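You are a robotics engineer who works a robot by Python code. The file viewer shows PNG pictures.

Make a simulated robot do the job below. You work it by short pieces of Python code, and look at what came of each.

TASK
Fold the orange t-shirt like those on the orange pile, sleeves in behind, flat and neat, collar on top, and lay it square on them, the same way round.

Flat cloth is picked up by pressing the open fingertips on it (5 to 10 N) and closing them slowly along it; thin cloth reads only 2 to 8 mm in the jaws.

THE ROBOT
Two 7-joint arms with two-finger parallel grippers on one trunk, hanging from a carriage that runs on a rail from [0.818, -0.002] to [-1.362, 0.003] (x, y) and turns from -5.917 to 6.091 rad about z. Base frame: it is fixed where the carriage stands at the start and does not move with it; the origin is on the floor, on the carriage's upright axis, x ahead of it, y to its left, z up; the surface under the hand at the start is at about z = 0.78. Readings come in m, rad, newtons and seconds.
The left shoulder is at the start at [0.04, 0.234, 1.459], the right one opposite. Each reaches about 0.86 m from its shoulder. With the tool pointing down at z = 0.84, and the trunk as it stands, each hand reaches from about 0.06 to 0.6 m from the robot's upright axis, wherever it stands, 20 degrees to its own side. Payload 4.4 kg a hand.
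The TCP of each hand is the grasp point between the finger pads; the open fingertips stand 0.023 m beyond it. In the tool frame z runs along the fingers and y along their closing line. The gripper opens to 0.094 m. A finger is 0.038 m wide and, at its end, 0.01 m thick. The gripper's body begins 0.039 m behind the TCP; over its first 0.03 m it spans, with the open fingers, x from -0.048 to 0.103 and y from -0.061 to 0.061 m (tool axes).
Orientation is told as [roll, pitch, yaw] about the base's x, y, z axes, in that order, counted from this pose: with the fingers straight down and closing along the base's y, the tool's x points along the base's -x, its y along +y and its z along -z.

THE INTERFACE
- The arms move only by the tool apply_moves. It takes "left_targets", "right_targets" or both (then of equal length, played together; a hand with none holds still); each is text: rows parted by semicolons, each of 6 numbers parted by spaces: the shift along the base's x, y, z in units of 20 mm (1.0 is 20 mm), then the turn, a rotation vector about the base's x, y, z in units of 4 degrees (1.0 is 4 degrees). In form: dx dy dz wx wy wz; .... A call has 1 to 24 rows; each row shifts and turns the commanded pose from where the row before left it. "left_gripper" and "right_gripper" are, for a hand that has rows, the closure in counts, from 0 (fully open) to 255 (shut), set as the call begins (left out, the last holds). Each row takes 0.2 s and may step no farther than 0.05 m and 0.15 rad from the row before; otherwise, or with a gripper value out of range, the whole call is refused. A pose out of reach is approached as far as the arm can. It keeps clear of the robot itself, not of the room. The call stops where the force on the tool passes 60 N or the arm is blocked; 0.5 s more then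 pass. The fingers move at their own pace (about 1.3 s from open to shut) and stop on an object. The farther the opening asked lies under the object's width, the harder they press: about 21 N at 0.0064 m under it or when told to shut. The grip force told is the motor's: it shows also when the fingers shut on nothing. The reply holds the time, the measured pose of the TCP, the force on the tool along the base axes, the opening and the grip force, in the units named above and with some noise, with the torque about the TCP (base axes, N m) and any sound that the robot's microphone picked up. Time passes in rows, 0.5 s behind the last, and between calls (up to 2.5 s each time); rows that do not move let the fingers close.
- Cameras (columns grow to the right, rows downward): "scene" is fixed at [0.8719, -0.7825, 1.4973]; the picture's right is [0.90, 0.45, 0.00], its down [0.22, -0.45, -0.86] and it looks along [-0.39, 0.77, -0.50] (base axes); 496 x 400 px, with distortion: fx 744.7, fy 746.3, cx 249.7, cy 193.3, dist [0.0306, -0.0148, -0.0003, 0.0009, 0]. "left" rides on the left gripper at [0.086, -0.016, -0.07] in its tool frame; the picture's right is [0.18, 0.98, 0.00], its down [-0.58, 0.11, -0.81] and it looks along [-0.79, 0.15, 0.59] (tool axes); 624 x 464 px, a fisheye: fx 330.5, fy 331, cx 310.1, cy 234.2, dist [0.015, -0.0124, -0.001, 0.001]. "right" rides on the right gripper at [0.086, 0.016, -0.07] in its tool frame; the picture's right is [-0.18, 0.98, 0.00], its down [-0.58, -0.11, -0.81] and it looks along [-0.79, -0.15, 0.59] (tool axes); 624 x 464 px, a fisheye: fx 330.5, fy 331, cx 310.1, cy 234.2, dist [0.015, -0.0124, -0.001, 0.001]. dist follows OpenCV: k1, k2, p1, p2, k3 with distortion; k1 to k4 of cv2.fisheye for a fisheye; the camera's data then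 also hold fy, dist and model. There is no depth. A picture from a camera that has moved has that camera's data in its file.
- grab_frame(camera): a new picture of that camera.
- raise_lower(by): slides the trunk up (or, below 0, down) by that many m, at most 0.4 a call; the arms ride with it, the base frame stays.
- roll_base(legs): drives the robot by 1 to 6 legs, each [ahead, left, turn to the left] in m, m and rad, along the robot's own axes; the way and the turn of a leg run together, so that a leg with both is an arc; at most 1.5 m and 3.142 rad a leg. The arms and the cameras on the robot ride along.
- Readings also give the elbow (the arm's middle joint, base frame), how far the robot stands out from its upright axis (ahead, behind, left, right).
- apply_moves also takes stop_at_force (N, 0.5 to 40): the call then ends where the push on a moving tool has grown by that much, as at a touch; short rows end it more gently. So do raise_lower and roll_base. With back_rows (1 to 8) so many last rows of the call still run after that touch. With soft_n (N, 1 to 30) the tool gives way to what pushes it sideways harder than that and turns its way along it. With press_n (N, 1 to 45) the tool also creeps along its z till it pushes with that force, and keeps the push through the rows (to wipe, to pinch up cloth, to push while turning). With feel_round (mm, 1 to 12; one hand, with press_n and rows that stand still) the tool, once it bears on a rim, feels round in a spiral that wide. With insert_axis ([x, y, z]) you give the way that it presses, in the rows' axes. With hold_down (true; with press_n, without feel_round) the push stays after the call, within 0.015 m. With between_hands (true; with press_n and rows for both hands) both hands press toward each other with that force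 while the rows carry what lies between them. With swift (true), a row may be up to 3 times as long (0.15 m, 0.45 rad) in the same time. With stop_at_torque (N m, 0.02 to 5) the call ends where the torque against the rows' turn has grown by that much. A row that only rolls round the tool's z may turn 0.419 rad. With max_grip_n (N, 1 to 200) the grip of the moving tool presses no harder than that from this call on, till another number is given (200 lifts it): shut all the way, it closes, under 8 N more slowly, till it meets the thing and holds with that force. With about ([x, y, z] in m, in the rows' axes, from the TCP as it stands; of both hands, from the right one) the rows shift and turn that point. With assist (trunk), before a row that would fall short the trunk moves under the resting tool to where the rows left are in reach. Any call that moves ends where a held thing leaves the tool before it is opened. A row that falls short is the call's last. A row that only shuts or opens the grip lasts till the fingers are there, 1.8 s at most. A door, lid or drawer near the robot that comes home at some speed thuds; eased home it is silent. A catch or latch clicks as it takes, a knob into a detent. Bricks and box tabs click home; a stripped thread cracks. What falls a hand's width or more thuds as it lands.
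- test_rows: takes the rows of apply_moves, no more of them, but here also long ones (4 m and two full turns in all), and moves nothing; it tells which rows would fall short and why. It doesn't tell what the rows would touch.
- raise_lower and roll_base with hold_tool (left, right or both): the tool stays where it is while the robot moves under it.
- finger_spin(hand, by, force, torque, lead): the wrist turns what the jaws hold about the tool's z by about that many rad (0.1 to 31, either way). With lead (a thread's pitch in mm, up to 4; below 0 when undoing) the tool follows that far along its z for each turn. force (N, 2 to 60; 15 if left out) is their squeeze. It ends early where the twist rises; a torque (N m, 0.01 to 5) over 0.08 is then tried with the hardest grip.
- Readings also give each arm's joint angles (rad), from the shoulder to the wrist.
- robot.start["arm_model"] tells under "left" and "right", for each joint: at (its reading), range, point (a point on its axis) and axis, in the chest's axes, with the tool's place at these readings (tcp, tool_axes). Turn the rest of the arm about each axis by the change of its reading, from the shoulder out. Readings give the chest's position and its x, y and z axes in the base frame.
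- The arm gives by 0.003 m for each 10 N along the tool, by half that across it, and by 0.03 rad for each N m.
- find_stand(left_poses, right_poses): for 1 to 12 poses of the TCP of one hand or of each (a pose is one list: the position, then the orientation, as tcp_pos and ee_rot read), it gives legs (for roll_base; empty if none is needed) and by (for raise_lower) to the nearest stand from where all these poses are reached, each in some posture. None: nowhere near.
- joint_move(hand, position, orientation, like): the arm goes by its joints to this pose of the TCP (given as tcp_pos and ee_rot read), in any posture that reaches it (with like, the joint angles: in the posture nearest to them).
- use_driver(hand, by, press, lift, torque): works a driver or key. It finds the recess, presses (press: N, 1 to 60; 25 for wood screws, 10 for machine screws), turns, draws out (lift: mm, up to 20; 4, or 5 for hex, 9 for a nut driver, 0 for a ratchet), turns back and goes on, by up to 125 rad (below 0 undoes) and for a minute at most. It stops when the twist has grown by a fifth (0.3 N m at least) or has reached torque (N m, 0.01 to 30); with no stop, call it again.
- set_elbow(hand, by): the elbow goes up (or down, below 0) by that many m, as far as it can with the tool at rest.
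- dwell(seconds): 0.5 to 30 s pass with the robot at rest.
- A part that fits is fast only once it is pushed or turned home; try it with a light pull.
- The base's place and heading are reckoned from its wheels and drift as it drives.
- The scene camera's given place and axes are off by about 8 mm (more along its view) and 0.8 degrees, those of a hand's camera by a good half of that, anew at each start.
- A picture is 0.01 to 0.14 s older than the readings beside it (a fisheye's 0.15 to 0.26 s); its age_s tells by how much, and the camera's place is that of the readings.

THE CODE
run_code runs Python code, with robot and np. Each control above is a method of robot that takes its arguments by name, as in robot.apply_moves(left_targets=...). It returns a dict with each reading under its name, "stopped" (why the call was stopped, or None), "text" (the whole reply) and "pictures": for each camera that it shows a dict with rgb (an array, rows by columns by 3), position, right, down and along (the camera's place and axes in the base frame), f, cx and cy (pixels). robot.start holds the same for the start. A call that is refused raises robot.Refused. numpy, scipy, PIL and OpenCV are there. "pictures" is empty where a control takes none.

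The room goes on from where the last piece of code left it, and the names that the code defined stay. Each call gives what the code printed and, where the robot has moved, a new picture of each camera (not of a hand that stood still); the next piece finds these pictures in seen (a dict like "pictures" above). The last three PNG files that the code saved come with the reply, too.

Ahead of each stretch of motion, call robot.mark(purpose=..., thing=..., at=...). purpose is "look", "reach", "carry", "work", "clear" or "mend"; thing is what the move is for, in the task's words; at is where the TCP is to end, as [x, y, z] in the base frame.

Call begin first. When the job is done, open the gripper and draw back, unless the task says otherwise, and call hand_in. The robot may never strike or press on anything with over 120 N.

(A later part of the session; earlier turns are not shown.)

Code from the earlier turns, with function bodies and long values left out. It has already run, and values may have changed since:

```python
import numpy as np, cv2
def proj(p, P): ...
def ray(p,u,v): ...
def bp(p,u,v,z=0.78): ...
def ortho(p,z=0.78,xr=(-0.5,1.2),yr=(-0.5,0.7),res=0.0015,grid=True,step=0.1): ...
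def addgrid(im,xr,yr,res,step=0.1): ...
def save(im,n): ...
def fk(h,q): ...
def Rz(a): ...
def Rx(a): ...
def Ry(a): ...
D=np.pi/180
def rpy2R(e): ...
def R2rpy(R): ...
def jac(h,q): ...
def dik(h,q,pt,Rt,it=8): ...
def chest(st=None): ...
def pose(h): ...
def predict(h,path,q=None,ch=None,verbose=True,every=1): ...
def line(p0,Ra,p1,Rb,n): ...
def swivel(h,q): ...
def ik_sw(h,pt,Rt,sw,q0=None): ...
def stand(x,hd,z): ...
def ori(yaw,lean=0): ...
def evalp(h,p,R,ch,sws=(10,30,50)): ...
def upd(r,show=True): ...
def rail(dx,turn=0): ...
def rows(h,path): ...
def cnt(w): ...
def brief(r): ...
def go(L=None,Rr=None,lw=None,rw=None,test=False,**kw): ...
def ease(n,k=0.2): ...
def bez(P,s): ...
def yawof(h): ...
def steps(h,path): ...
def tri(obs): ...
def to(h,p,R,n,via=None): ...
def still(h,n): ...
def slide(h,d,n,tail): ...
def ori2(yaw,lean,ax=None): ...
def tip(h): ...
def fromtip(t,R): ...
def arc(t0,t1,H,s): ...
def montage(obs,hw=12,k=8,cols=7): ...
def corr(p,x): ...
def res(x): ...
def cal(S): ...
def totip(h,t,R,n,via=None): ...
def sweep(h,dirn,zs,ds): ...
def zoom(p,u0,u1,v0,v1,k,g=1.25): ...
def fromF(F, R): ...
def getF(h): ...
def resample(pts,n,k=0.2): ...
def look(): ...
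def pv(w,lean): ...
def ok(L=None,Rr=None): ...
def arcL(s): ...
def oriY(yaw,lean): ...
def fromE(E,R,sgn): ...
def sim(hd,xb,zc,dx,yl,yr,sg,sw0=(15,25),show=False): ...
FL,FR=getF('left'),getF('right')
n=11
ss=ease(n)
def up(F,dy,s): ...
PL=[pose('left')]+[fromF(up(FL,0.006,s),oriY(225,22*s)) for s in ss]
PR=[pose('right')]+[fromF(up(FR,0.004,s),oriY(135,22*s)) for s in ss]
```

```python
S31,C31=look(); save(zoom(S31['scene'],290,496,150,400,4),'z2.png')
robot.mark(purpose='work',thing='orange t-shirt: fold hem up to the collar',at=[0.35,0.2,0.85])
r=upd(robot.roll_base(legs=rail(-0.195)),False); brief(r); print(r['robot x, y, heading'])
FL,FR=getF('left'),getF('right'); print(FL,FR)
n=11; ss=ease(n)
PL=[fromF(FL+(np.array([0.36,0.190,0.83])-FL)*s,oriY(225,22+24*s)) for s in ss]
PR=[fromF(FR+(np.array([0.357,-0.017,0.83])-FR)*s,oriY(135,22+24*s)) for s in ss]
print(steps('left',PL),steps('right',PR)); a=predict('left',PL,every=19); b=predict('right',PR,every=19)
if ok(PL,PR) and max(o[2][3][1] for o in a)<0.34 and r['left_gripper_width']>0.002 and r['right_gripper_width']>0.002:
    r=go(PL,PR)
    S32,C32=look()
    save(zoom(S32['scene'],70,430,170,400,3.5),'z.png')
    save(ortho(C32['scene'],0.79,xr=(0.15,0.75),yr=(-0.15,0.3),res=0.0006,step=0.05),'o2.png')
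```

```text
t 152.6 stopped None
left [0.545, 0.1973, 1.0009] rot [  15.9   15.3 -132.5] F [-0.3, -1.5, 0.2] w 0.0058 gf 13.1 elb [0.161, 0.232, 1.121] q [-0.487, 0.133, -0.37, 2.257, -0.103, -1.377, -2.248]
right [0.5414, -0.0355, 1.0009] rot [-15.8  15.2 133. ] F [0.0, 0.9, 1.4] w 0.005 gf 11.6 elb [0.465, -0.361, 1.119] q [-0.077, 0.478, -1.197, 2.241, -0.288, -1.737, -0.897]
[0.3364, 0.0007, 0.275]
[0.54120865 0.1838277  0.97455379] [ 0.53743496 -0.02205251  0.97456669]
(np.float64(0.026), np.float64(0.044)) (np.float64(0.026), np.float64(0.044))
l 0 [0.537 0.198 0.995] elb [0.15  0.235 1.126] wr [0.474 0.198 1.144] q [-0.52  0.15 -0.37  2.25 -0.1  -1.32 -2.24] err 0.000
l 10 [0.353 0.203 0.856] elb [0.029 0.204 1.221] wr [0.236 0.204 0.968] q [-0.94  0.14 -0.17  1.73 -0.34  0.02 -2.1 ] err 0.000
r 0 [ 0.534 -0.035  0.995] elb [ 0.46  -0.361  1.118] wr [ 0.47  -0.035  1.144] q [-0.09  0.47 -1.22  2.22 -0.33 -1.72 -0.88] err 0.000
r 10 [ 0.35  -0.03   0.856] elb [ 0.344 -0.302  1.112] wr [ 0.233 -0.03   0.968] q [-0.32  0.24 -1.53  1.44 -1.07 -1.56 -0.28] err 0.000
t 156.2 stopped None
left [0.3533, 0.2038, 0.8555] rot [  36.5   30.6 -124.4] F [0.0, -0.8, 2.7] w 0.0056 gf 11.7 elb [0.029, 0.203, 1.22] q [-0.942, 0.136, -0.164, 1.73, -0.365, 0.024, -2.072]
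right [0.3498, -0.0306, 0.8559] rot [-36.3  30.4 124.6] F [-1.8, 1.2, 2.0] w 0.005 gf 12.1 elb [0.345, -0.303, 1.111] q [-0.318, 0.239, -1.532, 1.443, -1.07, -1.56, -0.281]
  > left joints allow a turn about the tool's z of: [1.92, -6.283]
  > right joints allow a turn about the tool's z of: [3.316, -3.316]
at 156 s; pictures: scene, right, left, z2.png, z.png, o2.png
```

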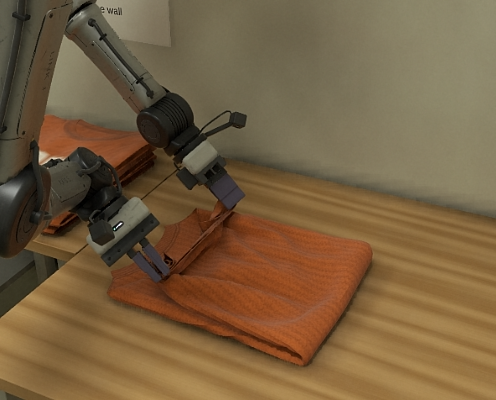

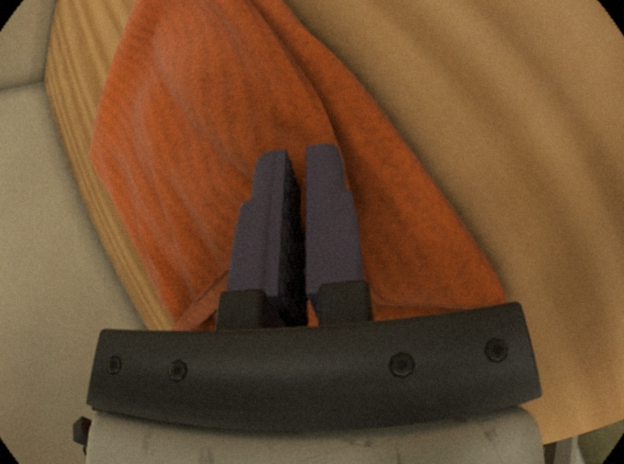

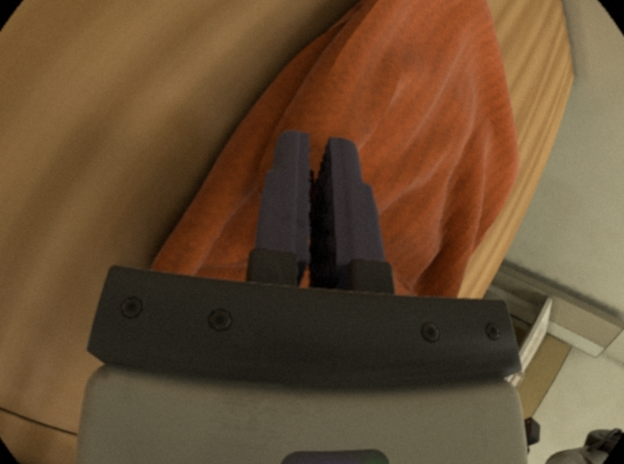

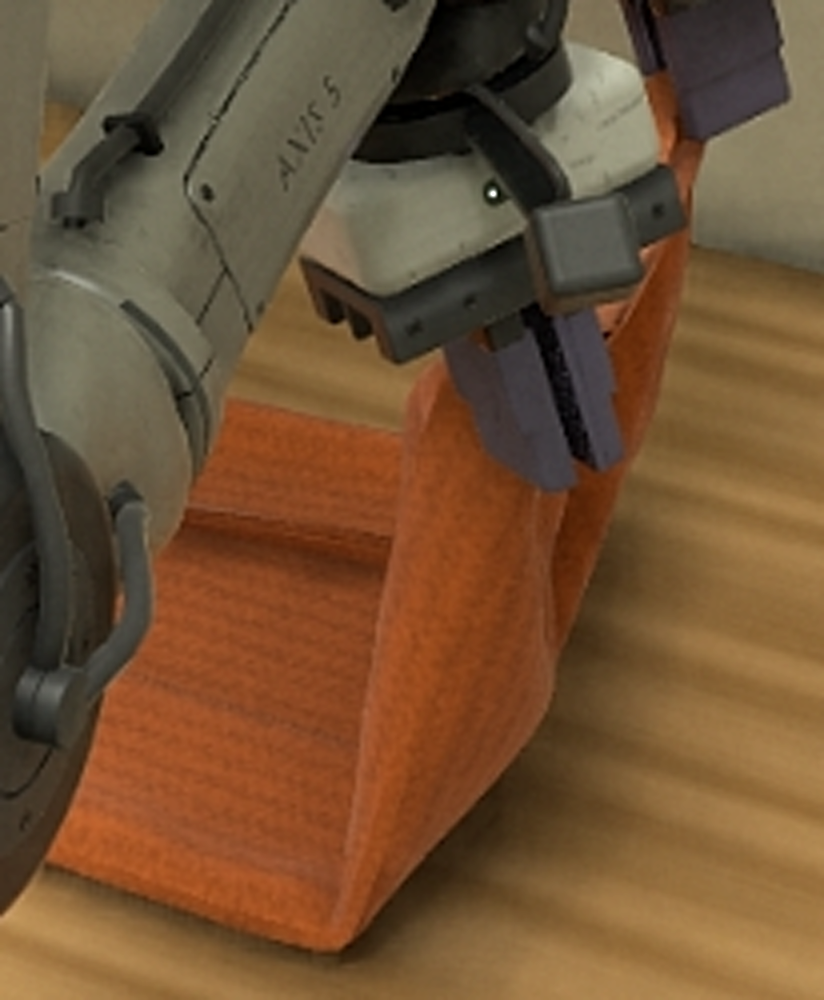

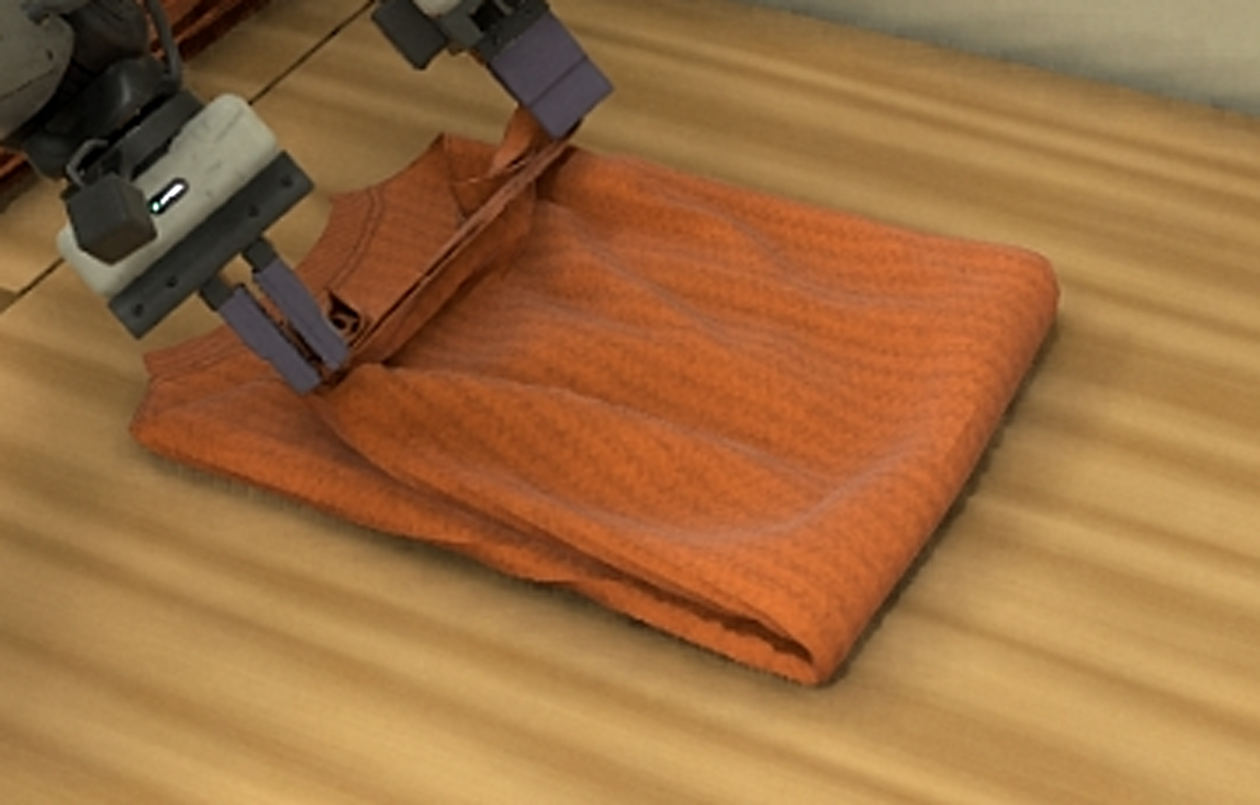

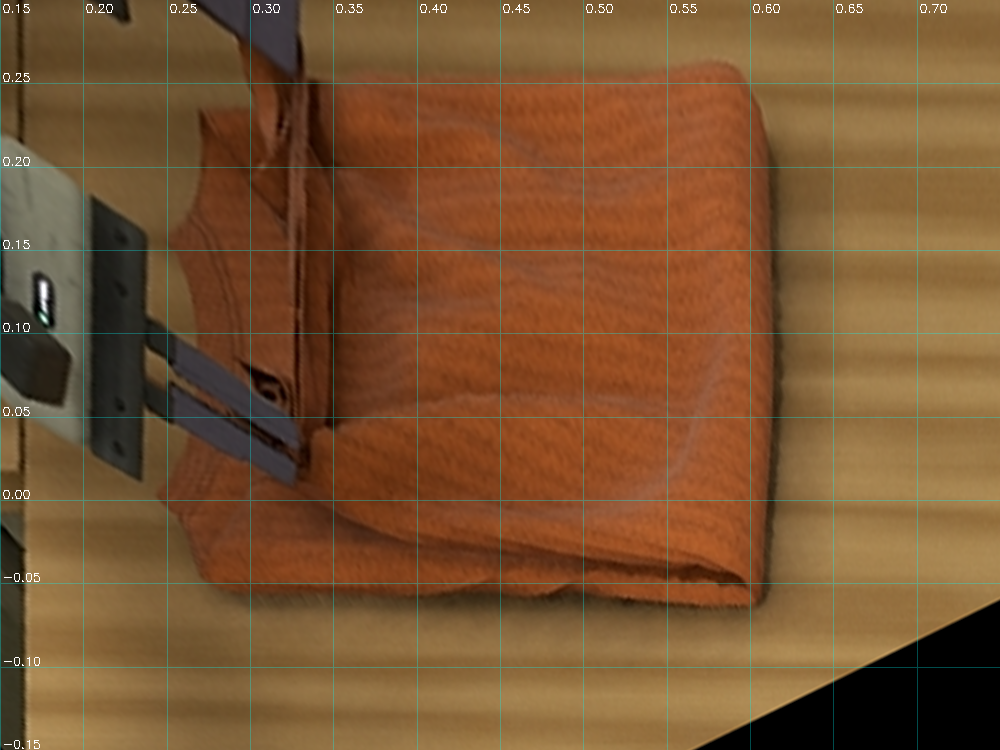

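```python
FL,FR=getF('left'),getF('right'); n=6; ss=ease(n)
PL=[fromF(FL+(np.array([0.316,0.190,0.817])-FL)*s,oriY(225,46+11*s)) for s in ss]
PR=[fromF(FR+(np.array([0.315,-0.020,0.817])-FR)*s,oriY(135,46+11*s)) for s in ss]
a=predict('left',PL,every=19); b=predict('right',PR,every=19)
if ok(PL,PR):
    r=go(PL,PR)
    S33,C33=look()
    save(zoom(S33['scene'],70,430,170,400,3.5),'z.png')
    save(ortho(C33['scene'],0.79,xr=(0.15,0.75),yr=(-0.15,0.3),res=0.0006,step=0.05),'o2.png')
```

```text
l 0 [0.348 0.204 0.854] elb [0.028 0.201 1.222] wr [0.229 0.204 0.964] q [-0.95  0.13 -0.15  1.71 -0.37  0.07 -2.08] err 0.000
l 5 [0.304 0.203 0.841] elb [0.03  0.177 1.224] wr [0.168 0.204 0.929] q [-0.96  0.06 -0.05  1.5  -0.36  0.47 -2.14] err 0.000
r 0 [ 0.345 -0.031  0.854] elb [ 0.342 -0.299  1.111] wr [ 0.226 -0.031  0.964] q [-0.32  0.23 -1.54  1.41 -1.09 -1.57 -0.26] err 0.000
r 5 [ 0.303 -0.033  0.841] elb [ 0.311 -0.261  1.114] wr [ 0.167 -0.033  0.929] q [-0.37  0.11 -1.59  1.12 -1.25 -1.66 -0.08] err 0.000
t 157.9 stopped None
left [0.3044, 0.2032, 0.8406] rot [  46.9   36.5 -119. ] F [0.4, -1.6, 0.9] w 0.0056 gf 12.4 elb [0.029, 0.181, 1.224] q [-0.962, 0.07, -0.063, 1.506, -0.33, 0.459, -2.175]
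right [0.3032, -0.0333, 0.841] rot [-47.3  36.6 118.9] F [-1.3, 0.9, 2.8] w 0.0048 gf 11.5 elb [0.311, -0.262, 1.114] q [-0.372, 0.108, -1.587, 1.117, -1.255, -1.662, -0.087]
  > left joints allow a turn about the tool's z of: [1.222, -6.283]
  > right joints allow a turn about the tool's z of: [2.967, -3.142]
at 158 s; pictures: scene, right, left, z.png, o2.png
```

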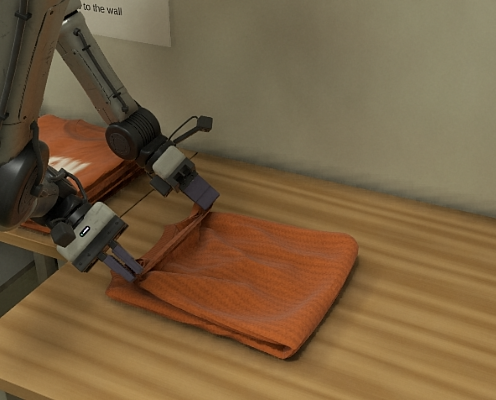

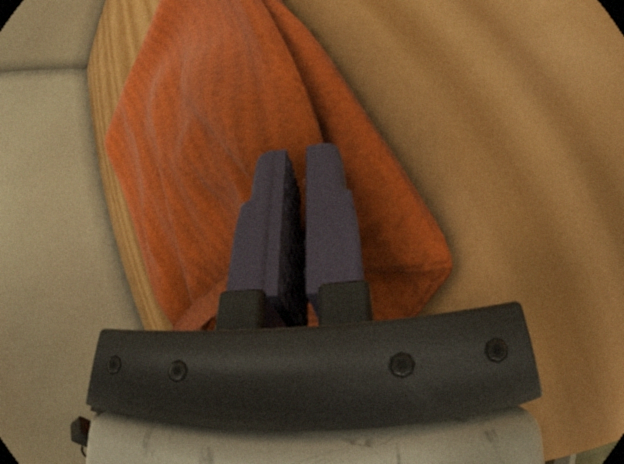

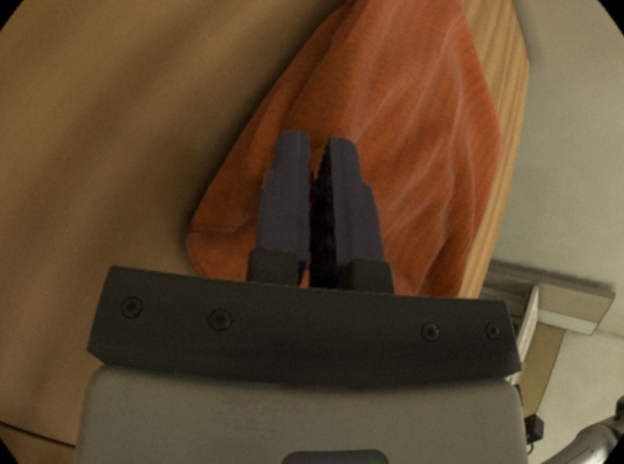

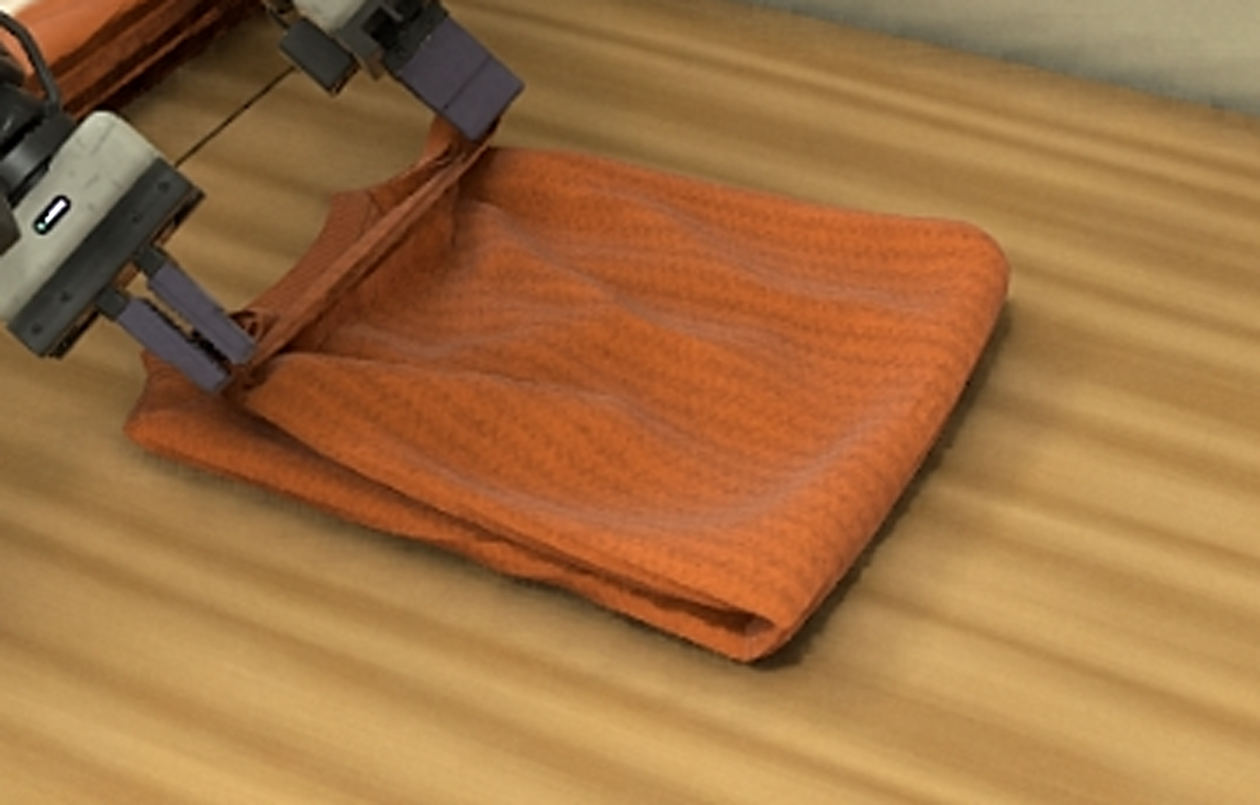

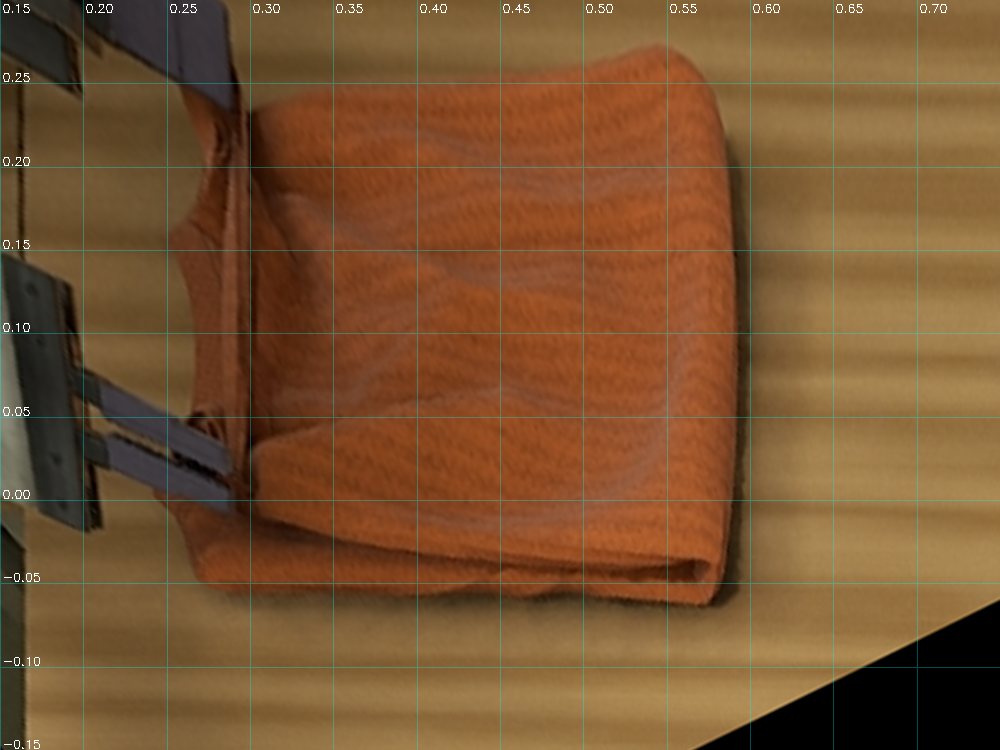

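```python
PP={}
for h,yw,y in (('left',225,0.215),('right',135,-0.05)):
    p,R=pose(h)
    P=[(p+np.array([-0.001,0,0.003])*(i+1),R) for i in range(3)]
    p1=P[-1][0]
    P+=[(bez([p1,p1+[-0.04,0,0.07],[0.45,y,0.97],[0.585,y,0.885]],s),oriY(yw,57*(1-s))) for s in ease(13)]
    PP[h]=P; print(steps(h,P)); a=predict(h,P,every=5)
if ok(PP['left'],PP['right']):
    robot.mark(purpose='clear',thing='orange t-shirt: hem',at=[0.585,0.215,0.885])
    r=go(PP['left'],PP['right'],lw=0.07,rw=0.07)
    S34,C34=look()
    save(zoom(S34['scene'],70,430,170,400,3.5),'z.png')
```

```text
(np.float64(0.041), np.float64(0.089))
l 0 [0.303 0.203 0.844] elb [0.027 0.181 1.227] wr [0.168 0.203 0.933] q [-0.97  0.07 -0.06  1.52 -0.33  0.46 -2.17] err 0.000
l 5 [0.301 0.204 0.886] elb [-0.003  0.199  1.266] wr [0.184 0.204 0.998] q [-1.09  0.14 -0.12  1.8  -0.34  0.11 -2.11] err 0.000
l 10 [0.429 0.211 0.93 ] elb [0.067 0.27  1.183] wr [0.372 0.212 1.081] q [-0.76  0.3  -0.35  2.16 -0.11 -0.99 -2.14] err 0.000
l 15 [0.585 0.215 0.885] elb [0.264 0.255 1.092] wr [0.585 0.215 1.047] q [-0.19  0.12 -0.39  1.75  0.03 -1.53 -2.23] err 0.000
(np.float64(0.041), np.float64(0.089))
r 0 [ 0.302 -0.033  0.844] elb [ 0.311 -0.263  1.115] wr [ 0.166 -0.033  0.932] q [-0.37  0.11 -1.59  1.13 -1.26 -1.67 -0.09] err 0.000
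r 5 [ 0.3   -0.035  0.886] elb [ 0.315 -0.307  1.122] wr [ 0.182 -0.035  0.998] q [-0.4   0.23 -1.57  1.47 -1.15 -1.64 -0.29] err 0.000
r 10 [ 0.429 -0.045  0.93 ] elb [ 0.396 -0.368  1.123] wr [ 0.371 -0.045  1.081] q [-0.26  0.45 -1.33  2.03 -0.52 -1.56 -0.72] err 0.000
r 15 [ 0.585 -0.05   0.885] elb [ 0.503 -0.358  1.122] wr [ 0.585 -0.05   1.047] q [ 0.02  0.49 -1.05  1.85  0.26 -1.43 -1.02] err 0.000
t 162.1 stopped None
left [0.5851, 0.2149, 0.8847] rot [   0.1   -0.2 -134.9] F [1.6, -1.2, -0.2] w 0.0696 gf 0.0 elb [0.264, 0.25, 1.093] q [-0.195, 0.103, -0.37, 1.745, 0.026, -1.527, -2.246]
right [0.5851, -0.0501, 0.8844] rot [  0.3   0.1 135.1] F [-0.9, 1.0, 1.5] w 0.0698 gf 0.1 elb [0.507, -0.357, 1.123] q [0.033, 0.497, -1.063, 1.848, 0.267, -1.431, -1.012]
  > left joints allow a turn about the tool's z of: [2.443, -0.873]
  > right joints allow a turn about the tool's z of: [2.793, -3.142]
at 162 s; pictures: scene, right, left, z.png
```

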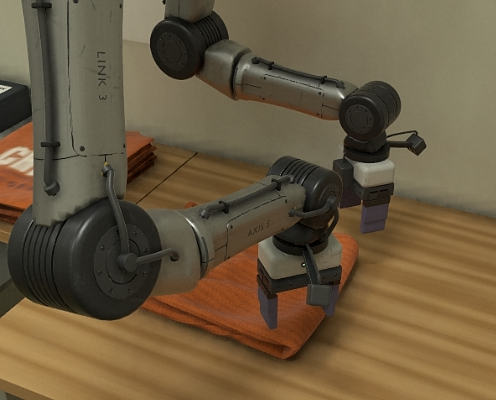

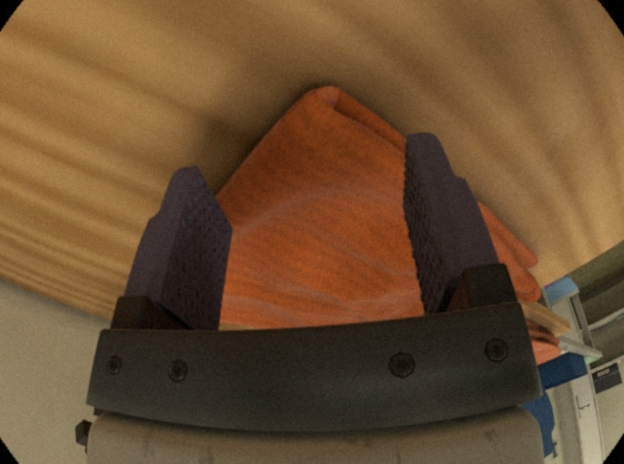

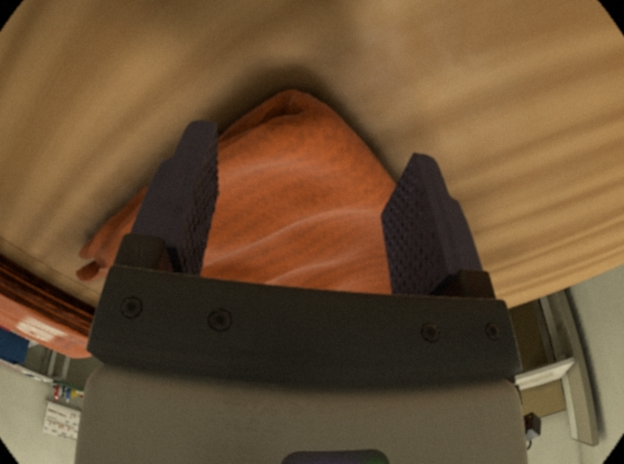

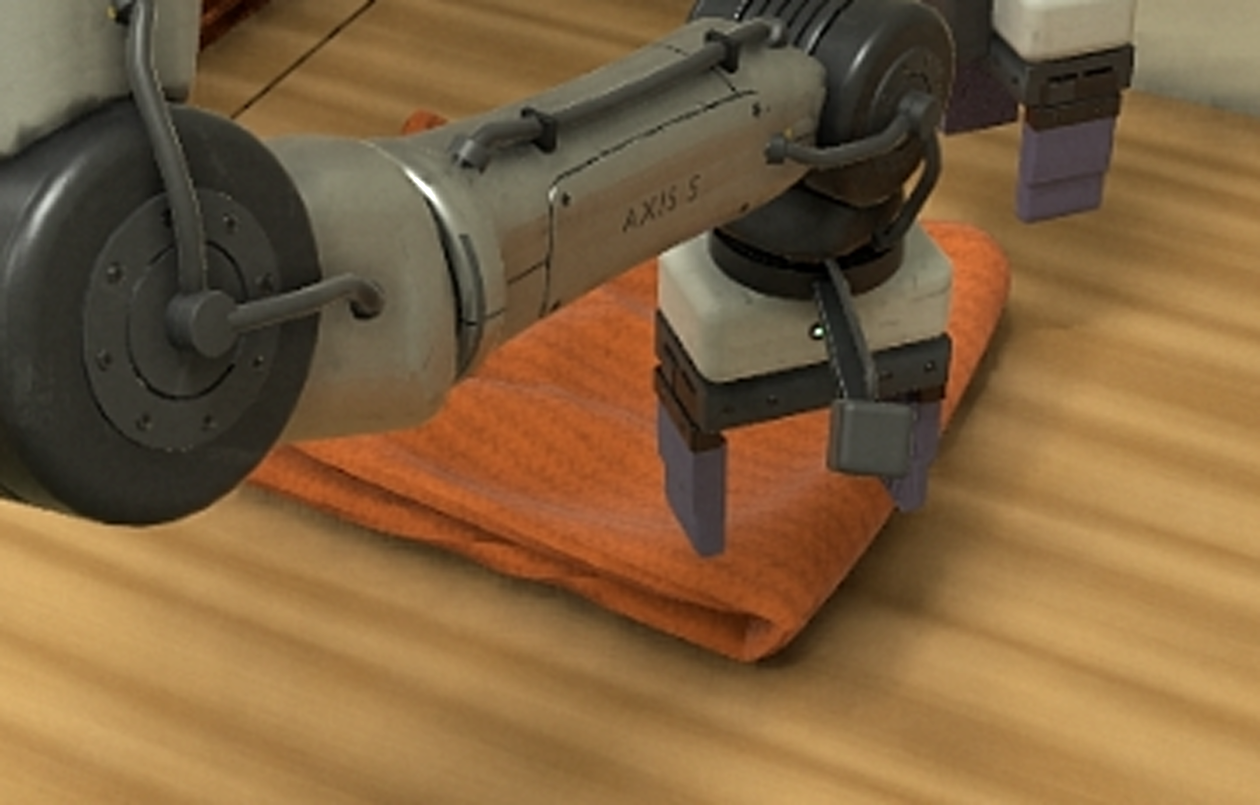

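```python
def view(p,target,fov=50,size=(700,500)):
    d=np.array(target)-p['position']; d/=np.linalg.norm(d); rt=np.cross(d,[0,0,1.]); rt/=np.linalg.norm(rt); dn=np.cross(d,rt)
    f=size[0]/2/np.tan(fov*D/2); U,V=np.meshgrid(np.arange(size[0])-size[0]/2,np.arange(size[1])-size[1]/2)
    uv=proj(p,p['position']+d+U[...,None]/f*rt+V[...,None]/f*dn).astype(np.float32)
    return np.clip(cv2.remap(np.ascontiguousarray(p['rgb']),uv[...,0],uv[...,1],cv2.INTER_CUBIC)*1.25,0,255).astype(np.uint8)
save(np.hstack([view(C34['left'],[0.3,0.19,0.8],40),view(C34['right'],[0.3,-0.0,0.8],40)]),'z.png')
a=ortho(C34['left'],0.795,xr=(0.42,0.64),yr=(0.08,0.28),res=0.0004,step=0.02)
b=ortho(C34['right'],0.795,xr=(0.42,0.64),yr=(-0.10,0.10),res=0.0004,step=0.02)
save(np.hstack([a,b]),'o1.png')
print('near corner',tri([(C34['right'],326,86),(C34['scene'],288,358)]))
print('stub',tri([(C34['left'],80,272),(C34['scene'],189,202)]))
```

```text
near corner (array([ 0.5801, -0.0606,  0.7931]), [array([-1.9, -1.2]), array([-0.8, -0.4])])
stub (array([0.2719, 0.2078, 0.8138]), [array([-1.3,  1.4]), array([0.3, 1.2])])
at 162 s; pictures: z.png, o1.png
```

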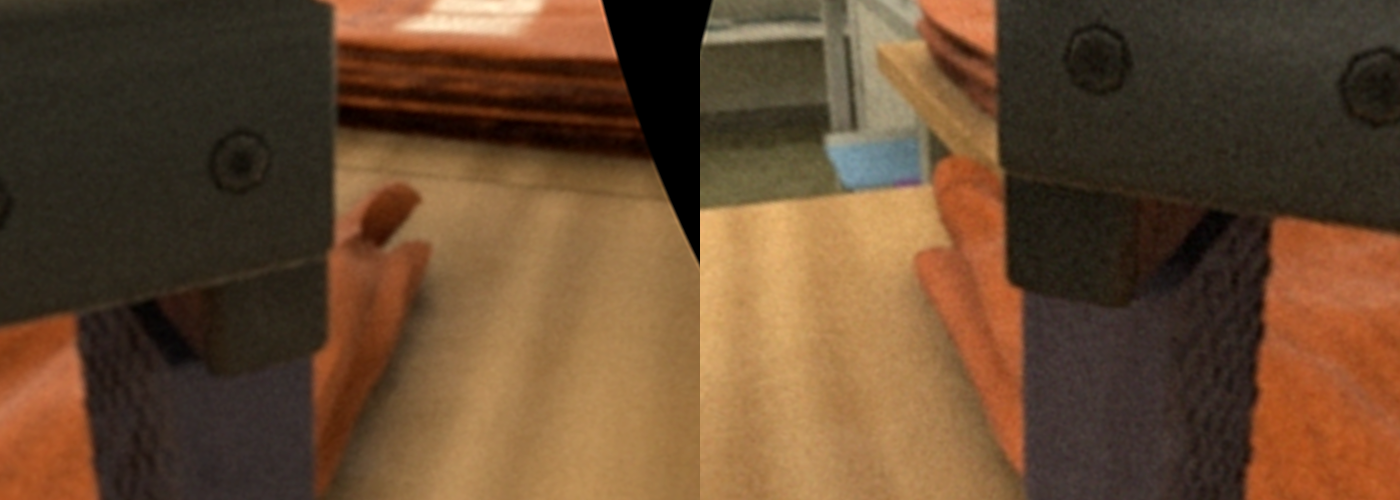

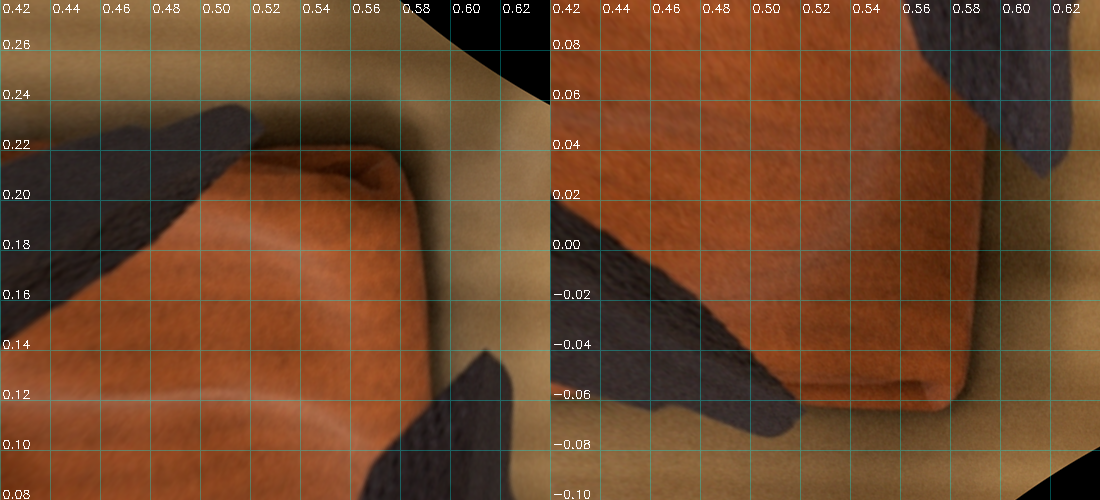

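```python
c,C=chest(); hd=np.arctan2(C[1,0],C[0,0])/D; xb=c[0]; print(c,hd)
HS=(('left',225,1),('right',135,-1))
def pairpose(cen,ang,half,lean,h):
    yw,sg={'left':(225,1),'right':(135,-1)}[h]
    A=Rz(ang*D); return fromF(np.array(cen)+A@np.array([0,sg*half,0]),A@oriY(yw,lean))
def summary(tag,h,o):
    Q=np.array([x[0] for x in o]); E=np.array([x[2][3] for x in o])
    print(tag,h,'err %.3f'%max(x[1] for x in o),'elb x %.2f..%.2f y %.2f..%.2f'%(E[:,0].min(),E[:,0].max(),E[:,1].min(),E[:,1].max()),'qmin',Q.min(0).round(2),'qmax',Q.max(0).round(2),'jump %.2f'%np.abs(np.diff(Q,axis=0)).max())
def simall(leanH=60,leanE=88,zl=1.145,dz1=0.09,dz2=-0.06,ahead=0.34):
    for h,yw,sg in HS:
        P=line(*pose(h),*pairpose([0.558,0.0795,0.783],0,0.115,0,h),4)
        o=predict(h,P,verbose=False); q=o[-1][0]
        cen1=c+C@np.array([ahead,0,0]); cen1[2]=zl
        P=[pairpose(bez([[0.558,0.0795,0.783],[0.55,0.0795,0.95],cen1],s),hd*s,0.115,leanH*s,h) for s in ease(20)]
        o=predict(h,P,q=q,verbose=False); summary('lift',h,o); q=o[-1][0]; print('   wrist body',(C.T@(o[-1][2][5]-c)).round(3),'elb',(C.T@(o[-1][2][3]-c)).round(3))
        ch=stand(-0.045,90,c[2]+dz1+dz2)
        P=[pairpose([-0.045,ahead+(0.40-ahead)*s,zl+dz1+dz2],90,0.115,leanH,h) for s in (0.3,0.6,1)]
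        P+=[pairpose([-0.045,0.40-0.33*s,1.175-0.31*s],90,0.115,leanH+(leanE-leanH)*s,h) for s in ease(20)]
        o=predict(h,P,q=q,ch=ch,verbose=False); summary('lay ',h,o); print('   end q',o[-1][0].round(2))
simall(); print(); simall(leanH=75); print(); simall(leanH=45)
```

```text
[ 0.338  -0.0008  1.4648] 15.663653064254166
lift left err 0.000 elb x 0.15..0.26 y 0.18..0.24 qmin [-0.53 -0.01 -0.43  1.51 -0.5  -1.28 -2.23] qmax [-0.2   0.14 -0.36  2.51  0.   -1.07 -2.07] jump 0.10
   wrist body [ 0.187  0.129 -0.216] elb [-0.099  0.217 -0.349]
lay  left err 0.000 elb x -0.27..-0.13 y -0.22..-0.03 qmin [-0.92 -0.4  -0.41  1.05 -0.95 -1.13 -2.3 ] qmax [-0.27  0.    0.27  2.48 -0.41  1.27 -1.72] jump 0.20
   end q [-0.72 -0.32  0.27  1.05 -0.43  1.27 -2.3 ]
lift right err 0.000 elb x 0.49..0.57 y -0.39..-0.33 qmin [-0.02  0.43 -1.21  1.6  -0.55 -1.63 -1.18] qmax [ 0.22  0.64 -1.1   2.51  0.2  -1.22 -0.94] jump 0.08
   wrist body [ 0.186 -0.128 -0.216] elb [ 0.121 -0.436 -0.307]
lay  right err 0.000 elb x 0.28..0.40 y -0.06..0.16 qmin [-0.27  0.32 -1.53  1.05 -1.75 -1.71 -1.19] qmax [ 0.33  0.68 -1.09  2.48 -0.39 -1.37  0.05] jump 0.13
   end q [-0.27  0.32 -1.53  1.05 -1.75 -1.71  0.05]

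lift left err 0.000 elb x 0.12..0.26 y 0.15..0.24 qmin [-0.64 -0.06 -0.38  1.51 -0.62 -1.27 -2.23] qmax [-0.2   0.14 -0.35  2.43  0.   -0.59 -2.01] jump 0.10
   wrist body [ 0.165  0.129 -0.259] elb [-0.148  0.199 -0.324]
lay  left err 0.000 elb x -0.25..-0.13 y -0.21..-0.08 qmin [-0.89 -0.4  -0.36  1.05 -0.79 -0.69 -2.3 ] qmax [-0.4  -0.06  0.26  2.4  -0.43  1.27 -1.87] jump 0.15
   end q [-0.72 -0.32  0.26  1.05 -0.43  1.27 -2.3 ]
lift right err 0.000 elb x 0.48..0.55 y -0.40..-0.34 qmin [-0.04  0.43 -1.27  1.6  -0.92 -1.53 -1.06] qmax [ 0.15  0.67 -1.1   2.43  0.19 -1.22 -0.91] jump 0.09
   wrist body [ 0.165 -0.128 -0.259] elb [ 0.096 -0.445 -0.306]
lay  right err 0.000 elb x 0.28..0.40 y -0.06..0.13 qmin [-0.27  0.32 -1.53  1.05 -1.75 -1.71 -1.06] qmax [ 0.26  0.68 -1.17  2.4  -0.76 -1.36  0.05] jump 0.12
   end q [-0.27  0.32 -1.53  1.05 -1.75 -1.71  0.05]

lift left err 0.005 elb x 0.18..0.27 y 0.20..0.24 qmin [-0.44 -0.01 -0.44  1.51 -0.39 -1.51 -2.23] qmax [-0.19  0.13 -0.36  2.51  0.   -1.28 -2.1 ] jump 0.09
   wrist body [ 0.222  0.127 -0.183] elb [-0.032  0.216 -0.368]
lay  left err 0.000 elb x -0.30..-0.13 y -0.23..0.03 qmin [-0.94 -0.4  -0.43  1.05 -1.19 -1.54 -2.3 ] qmax [-0.11  0.08  0.27  2.49 -0.31  1.27 -1.51] jump 0.49
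   end q [-0.72 -0.33  0.27  1.05 -0.43  1.27 -2.3 ]
lift right err 0.005 elb x 0.49..0.60 y -0.38..-0.33 qmin [-0.    0.42 -1.15  1.6  -0.21 -1.79 -1.23] qmax [ 0.31  0.6  -1.08  2.51  0.2  -1.22 -0.97] jump 0.08
   wrist body [ 0.222 -0.126 -0.183] elb [ 0.153 -0.422 -0.305]
lay  right err 0.000 elb x 0.28..0.40 y -0.06..0.18 qmin [-0.27  0.32 -1.53  1.05 -1.75 -1.77 -1.26] qmax [ 0.4   0.68 -0.99  2.49 -0.04 -1.37  0.05] jump 0.15
   end q [-0.27  0.32 -1.53  1.05 -1.75 -1.71  0.05]
at 162 s; pictures: none, as the robot has not moved
```

```python
YW={'left':270,'right':90}; SG={'left':1,'right':-1}
def upv(lean): return Ry(-lean*D)@np.array([-1.,0,0])
def scoop(h,I,w,lean):   # I: pad-side tip edge of the lower finger
    R=oriY(YW[h],lean); return fromtip(np.array(I,float)+upv(lean)*w/2,R)
print(upv(-50))
def pair2(cen,ang,half,lean,h):
    A=Rz(ang*D); return fromtip(np.array(cen,float)+A@np.array([0,SG[h]*half,0]),A@oriY(YW[h],lean))
YG={'left':0.177,'right':-0.018}
def approach(h,n=14):
    p0,Ra=pose(h); y0=yawof(h)%360; t0=tip(h); t1=np.array([0.612,YG[h],0.7865])+upv(-50)*0.03
    return [fromtip(bez([t0,[0.61,YG[h],0.875],t1+[0.012,0,0.03],t1],s),oriY(y0+(YW[h]-y0)*s,-50*s)) for s in ease(n)]
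def simall2(leanH=60,leanE=85,zl=1.15,dz1=0.08,dz2=-0.05,ahead=0.34):
    for h in ('left','right'):
        P=approach(h)+[scoop(h,[0.573,YG[h],0.7865],0.06,-50),scoop(h,[0.573,YG[h],0.79],0.012,-50)]
        o=predict(h,P,verbose=False); summary('appr',h,o); q=o[-1][0]
        cen1=c+C@np.array([ahead,0,0]); cen1[2]=zl
        P=[pair2(bez([[0.569,0.0795,0.795],[0.53,0.0795,0.95],cen1],s),hd*s,0.0975,-50+(leanH+50)*s,h) for s in ease(22)]
        o=predict(h,P,q=q,verbose=False); summary('lift',h,o); q=o[-1][0]; print('   wrist body',(C.T@(o[-1][2][5]-c)).round(3),'elb',(C.T@(o[-1][2][3]-c)).round(3))
        ch=stand(-0.045,90,c[2]+dz1+dz2)
        P=[pair2([-0.045,ahead+(0.40-ahead)*s,zl+dz1+dz2],90,0.0975,leanH,h) for s in (0.3,0.6,1)]
        P+=[pair2([-0.045,0.40-0.335*s,1.18-0.32*s],90,0.0975,leanH+(leanE-leanH)*s,h) for s in ease(20)]
        o=predict(h,P,q=q,ch=ch,verbose=False); summary('lay ',h,o); print('   end q',o[-1][0].round(2))
simall2()
print(ok(approach('left'),approach('right')),steps('left',approach('left')))
```

```text
[-0.64278761  0.          0.76604444]
appr left err 0.000 elb x 0.27..0.48 y 0.18..0.25 qmin [-0.18 -0.22 -0.37  0.64 -0.19 -1.95 -2.23] qmax [ 0.32  0.09 -0.13  1.73  0.02 -1.56 -1.54] jump 0.23
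lift left err 0.000 elb x 0.17..0.44 y 0.13..0.19 qmin [-0.54 -0.21 -0.47  0.77 -0.58 -1.94 -1.59] qmax [ 0.22 -0.11 -0.14  2.46 -0.18 -0.98 -1.36] jump 0.19
   wrist body [ 0.18   0.098 -0.222] elb [-0.119  0.168 -0.334]
lay  left err 0.000 elb x -0.22..-0.13 y -0.22..-0.05 qmin [-0.92 -0.4  -0.45  0.94 -0.95 -1.05 -1.61] qmax [-0.33 -0.12  0.19  2.43 -0.36  1.26 -1.01] jump 0.21
   end q [-0.69 -0.32  0.19  0.94 -0.36  1.26 -1.61]
appr right err 0.000 elb x 0.51..0.55 y -0.35..-0.22 qmin [ 0.04  0.13 -1.05  1.    0.3  -1.73 -1.01] qmax [ 0.21  0.49 -0.73  1.84  0.9  -1.44 -0.77] jump 0.13
lift right err 0.000 elb x 0.49..0.56 y -0.36..-0.23 qmin [-0.    0.15 -1.22  1.06 -0.62 -1.77 -0.81] qmax [ 0.22  0.54 -0.75  2.46  0.87 -1.66 -0.36] jump 0.15
   wrist body [ 0.18  -0.097 -0.222] elb [ 0.122 -0.402 -0.326]
lay  right err 0.000 elb x 0.24..0.37 y -0.05..0.16 qmin [-0.25  0.22 -1.57  0.94 -1.68 -1.7  -0.43] qmax [ 0.31  0.59 -1.13  2.43 -0.46 -1.41  0.85] jump 0.14
   end q [-0.25  0.22 -1.57  0.94 -1.68 -1.7   0.85]
True (np.float64(0.009), np.float64(0.097))
at 162 s; pictures: scene
```

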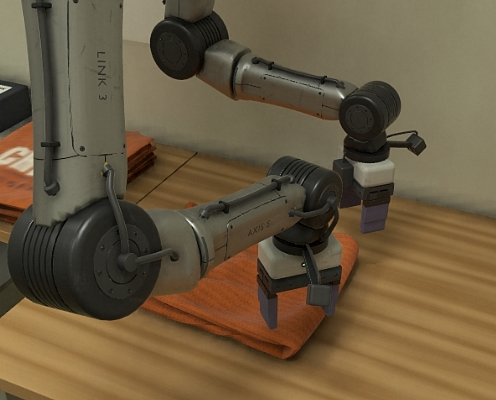

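```python
PL,PR=approach('left',12),approach('right',12)
if ok(PL,PR):
    robot.mark(purpose='reach',thing='orange t-shirt: folded edge',at=list(PL[-1][0].round(3)))
    r=go(PL,PR,lw=0.062,rw=0.062)
    S35,C35=look()
    save(zoom(S35['scene'],70,430,170,400,3.5),'z.png')
```

```text
t 164.8 stopped None
left [0.6122, 0.1763, 0.8266] rot [-50.    0.2 -90.2] F [1.4, -0.8, 6.4] w 0.0612 gf 0.1 elb [0.476, 0.201, 1.128] q [0.328, -0.187, -0.255, 0.651, -0.042, -1.89, -1.497]
right [0.612, -0.0179, 0.8262] rot [49.9  0.  89.9] F [1.0, -0.7, 8.7] w 0.0604 gf 0.1 elb [0.547, -0.221, 1.105] q [0.213, 0.145, -0.735, 1.019, 0.906, -1.728, -0.82]
  > left joints allow a turn about the tool's z of: [1.571, 0.0]
  > right joints allow a turn about the tool's z of: [4.014, -2.269]
at 165 s; pictures: scene, right, left, z.png
```

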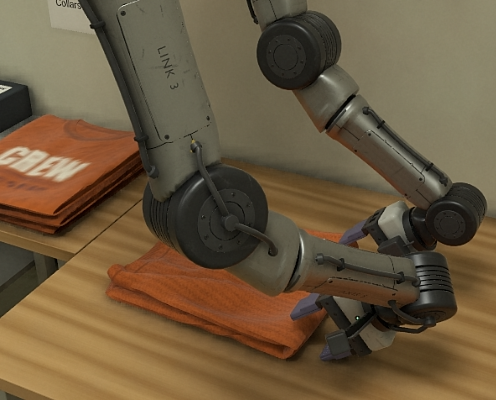

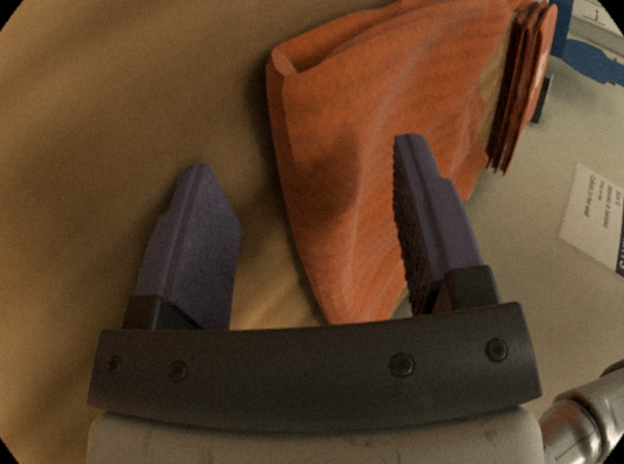

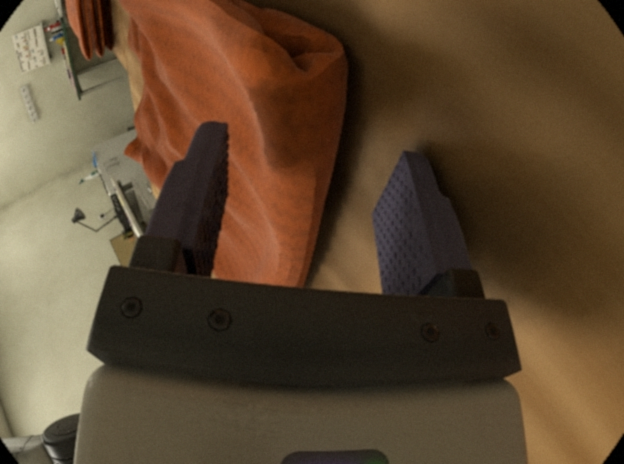

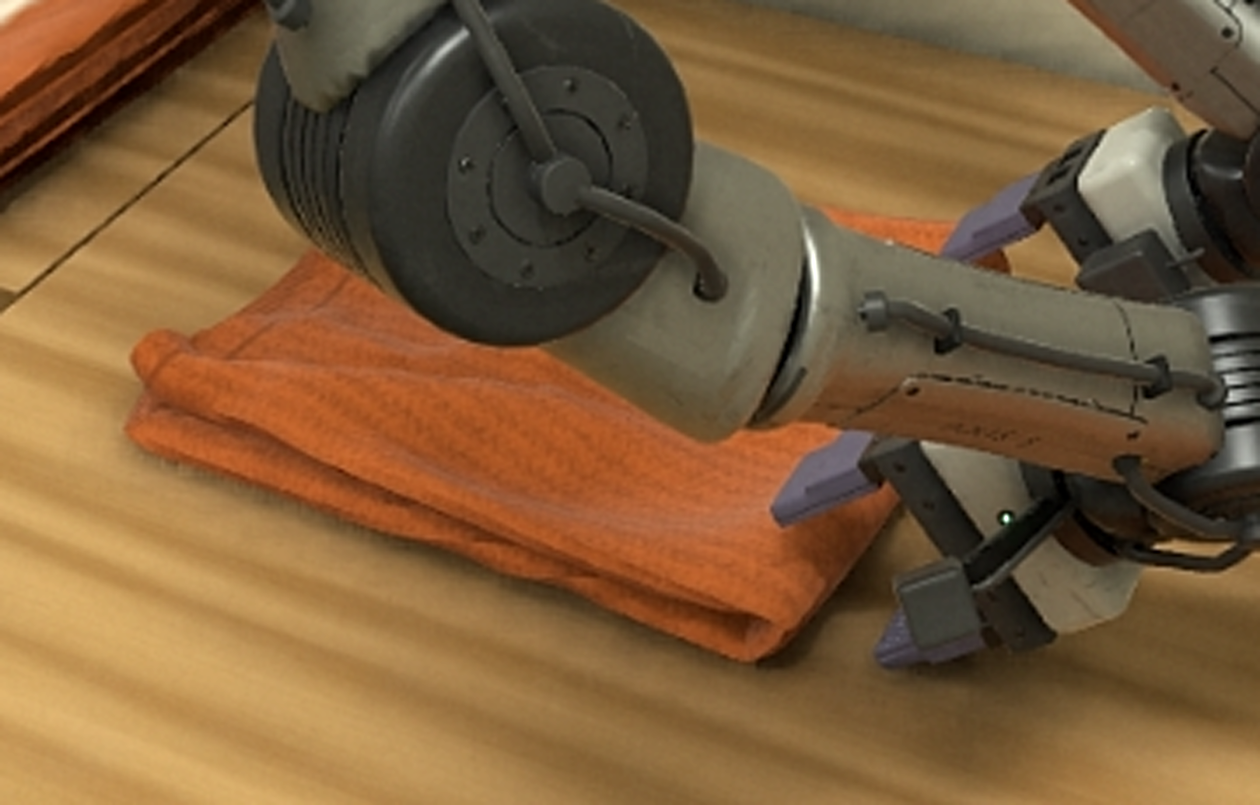

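```python
PL=to('left',[0.573,0.177,0.8275],oriY(270,-50),5); PR=to('right',[0.573,-0.018,0.8275],oriY(90,-50),5)
if ok(PL,PR):
    robot.mark(purpose='reach',thing='orange t-shirt: folded edge',at=[0.573,0.177,0.8275])
    r=go(PL,PR)
    S36,C36=look()
    save(np.hstack([zoom(S36['left'],150,480,0,300,2),zoom(S36['right'],150,480,0,300,2)]),'z.png')
```

```text
t 166.1 stopped None
left [0.5742, 0.1775, 0.8269] rot [-49.4  -0.1 -90.3] F [5.3, -2.0, 3.7] w 0.0622 gf 0.1 elb [0.419, 0.2, 1.106] q [0.171, -0.147, -0.274, 0.899, -0.049, -1.967, -1.508]
right [0.5737, -0.0185, 0.8266] rot [49.4  0.  89.8] F [3.1, -0.1, 2.8] w 0.0616 gf 0.0 elb [0.517, -0.238, 1.097] q [0.124, 0.169, -0.747, 1.147, 0.885, -1.714, -0.757]
  > left joints allow a turn about the tool's z of: [1.745, -0.349]
  > right joints allow a turn about the tool's z of: [3.491, -2.269]
at 166 s; pictures: scene, right, left, z.png
```

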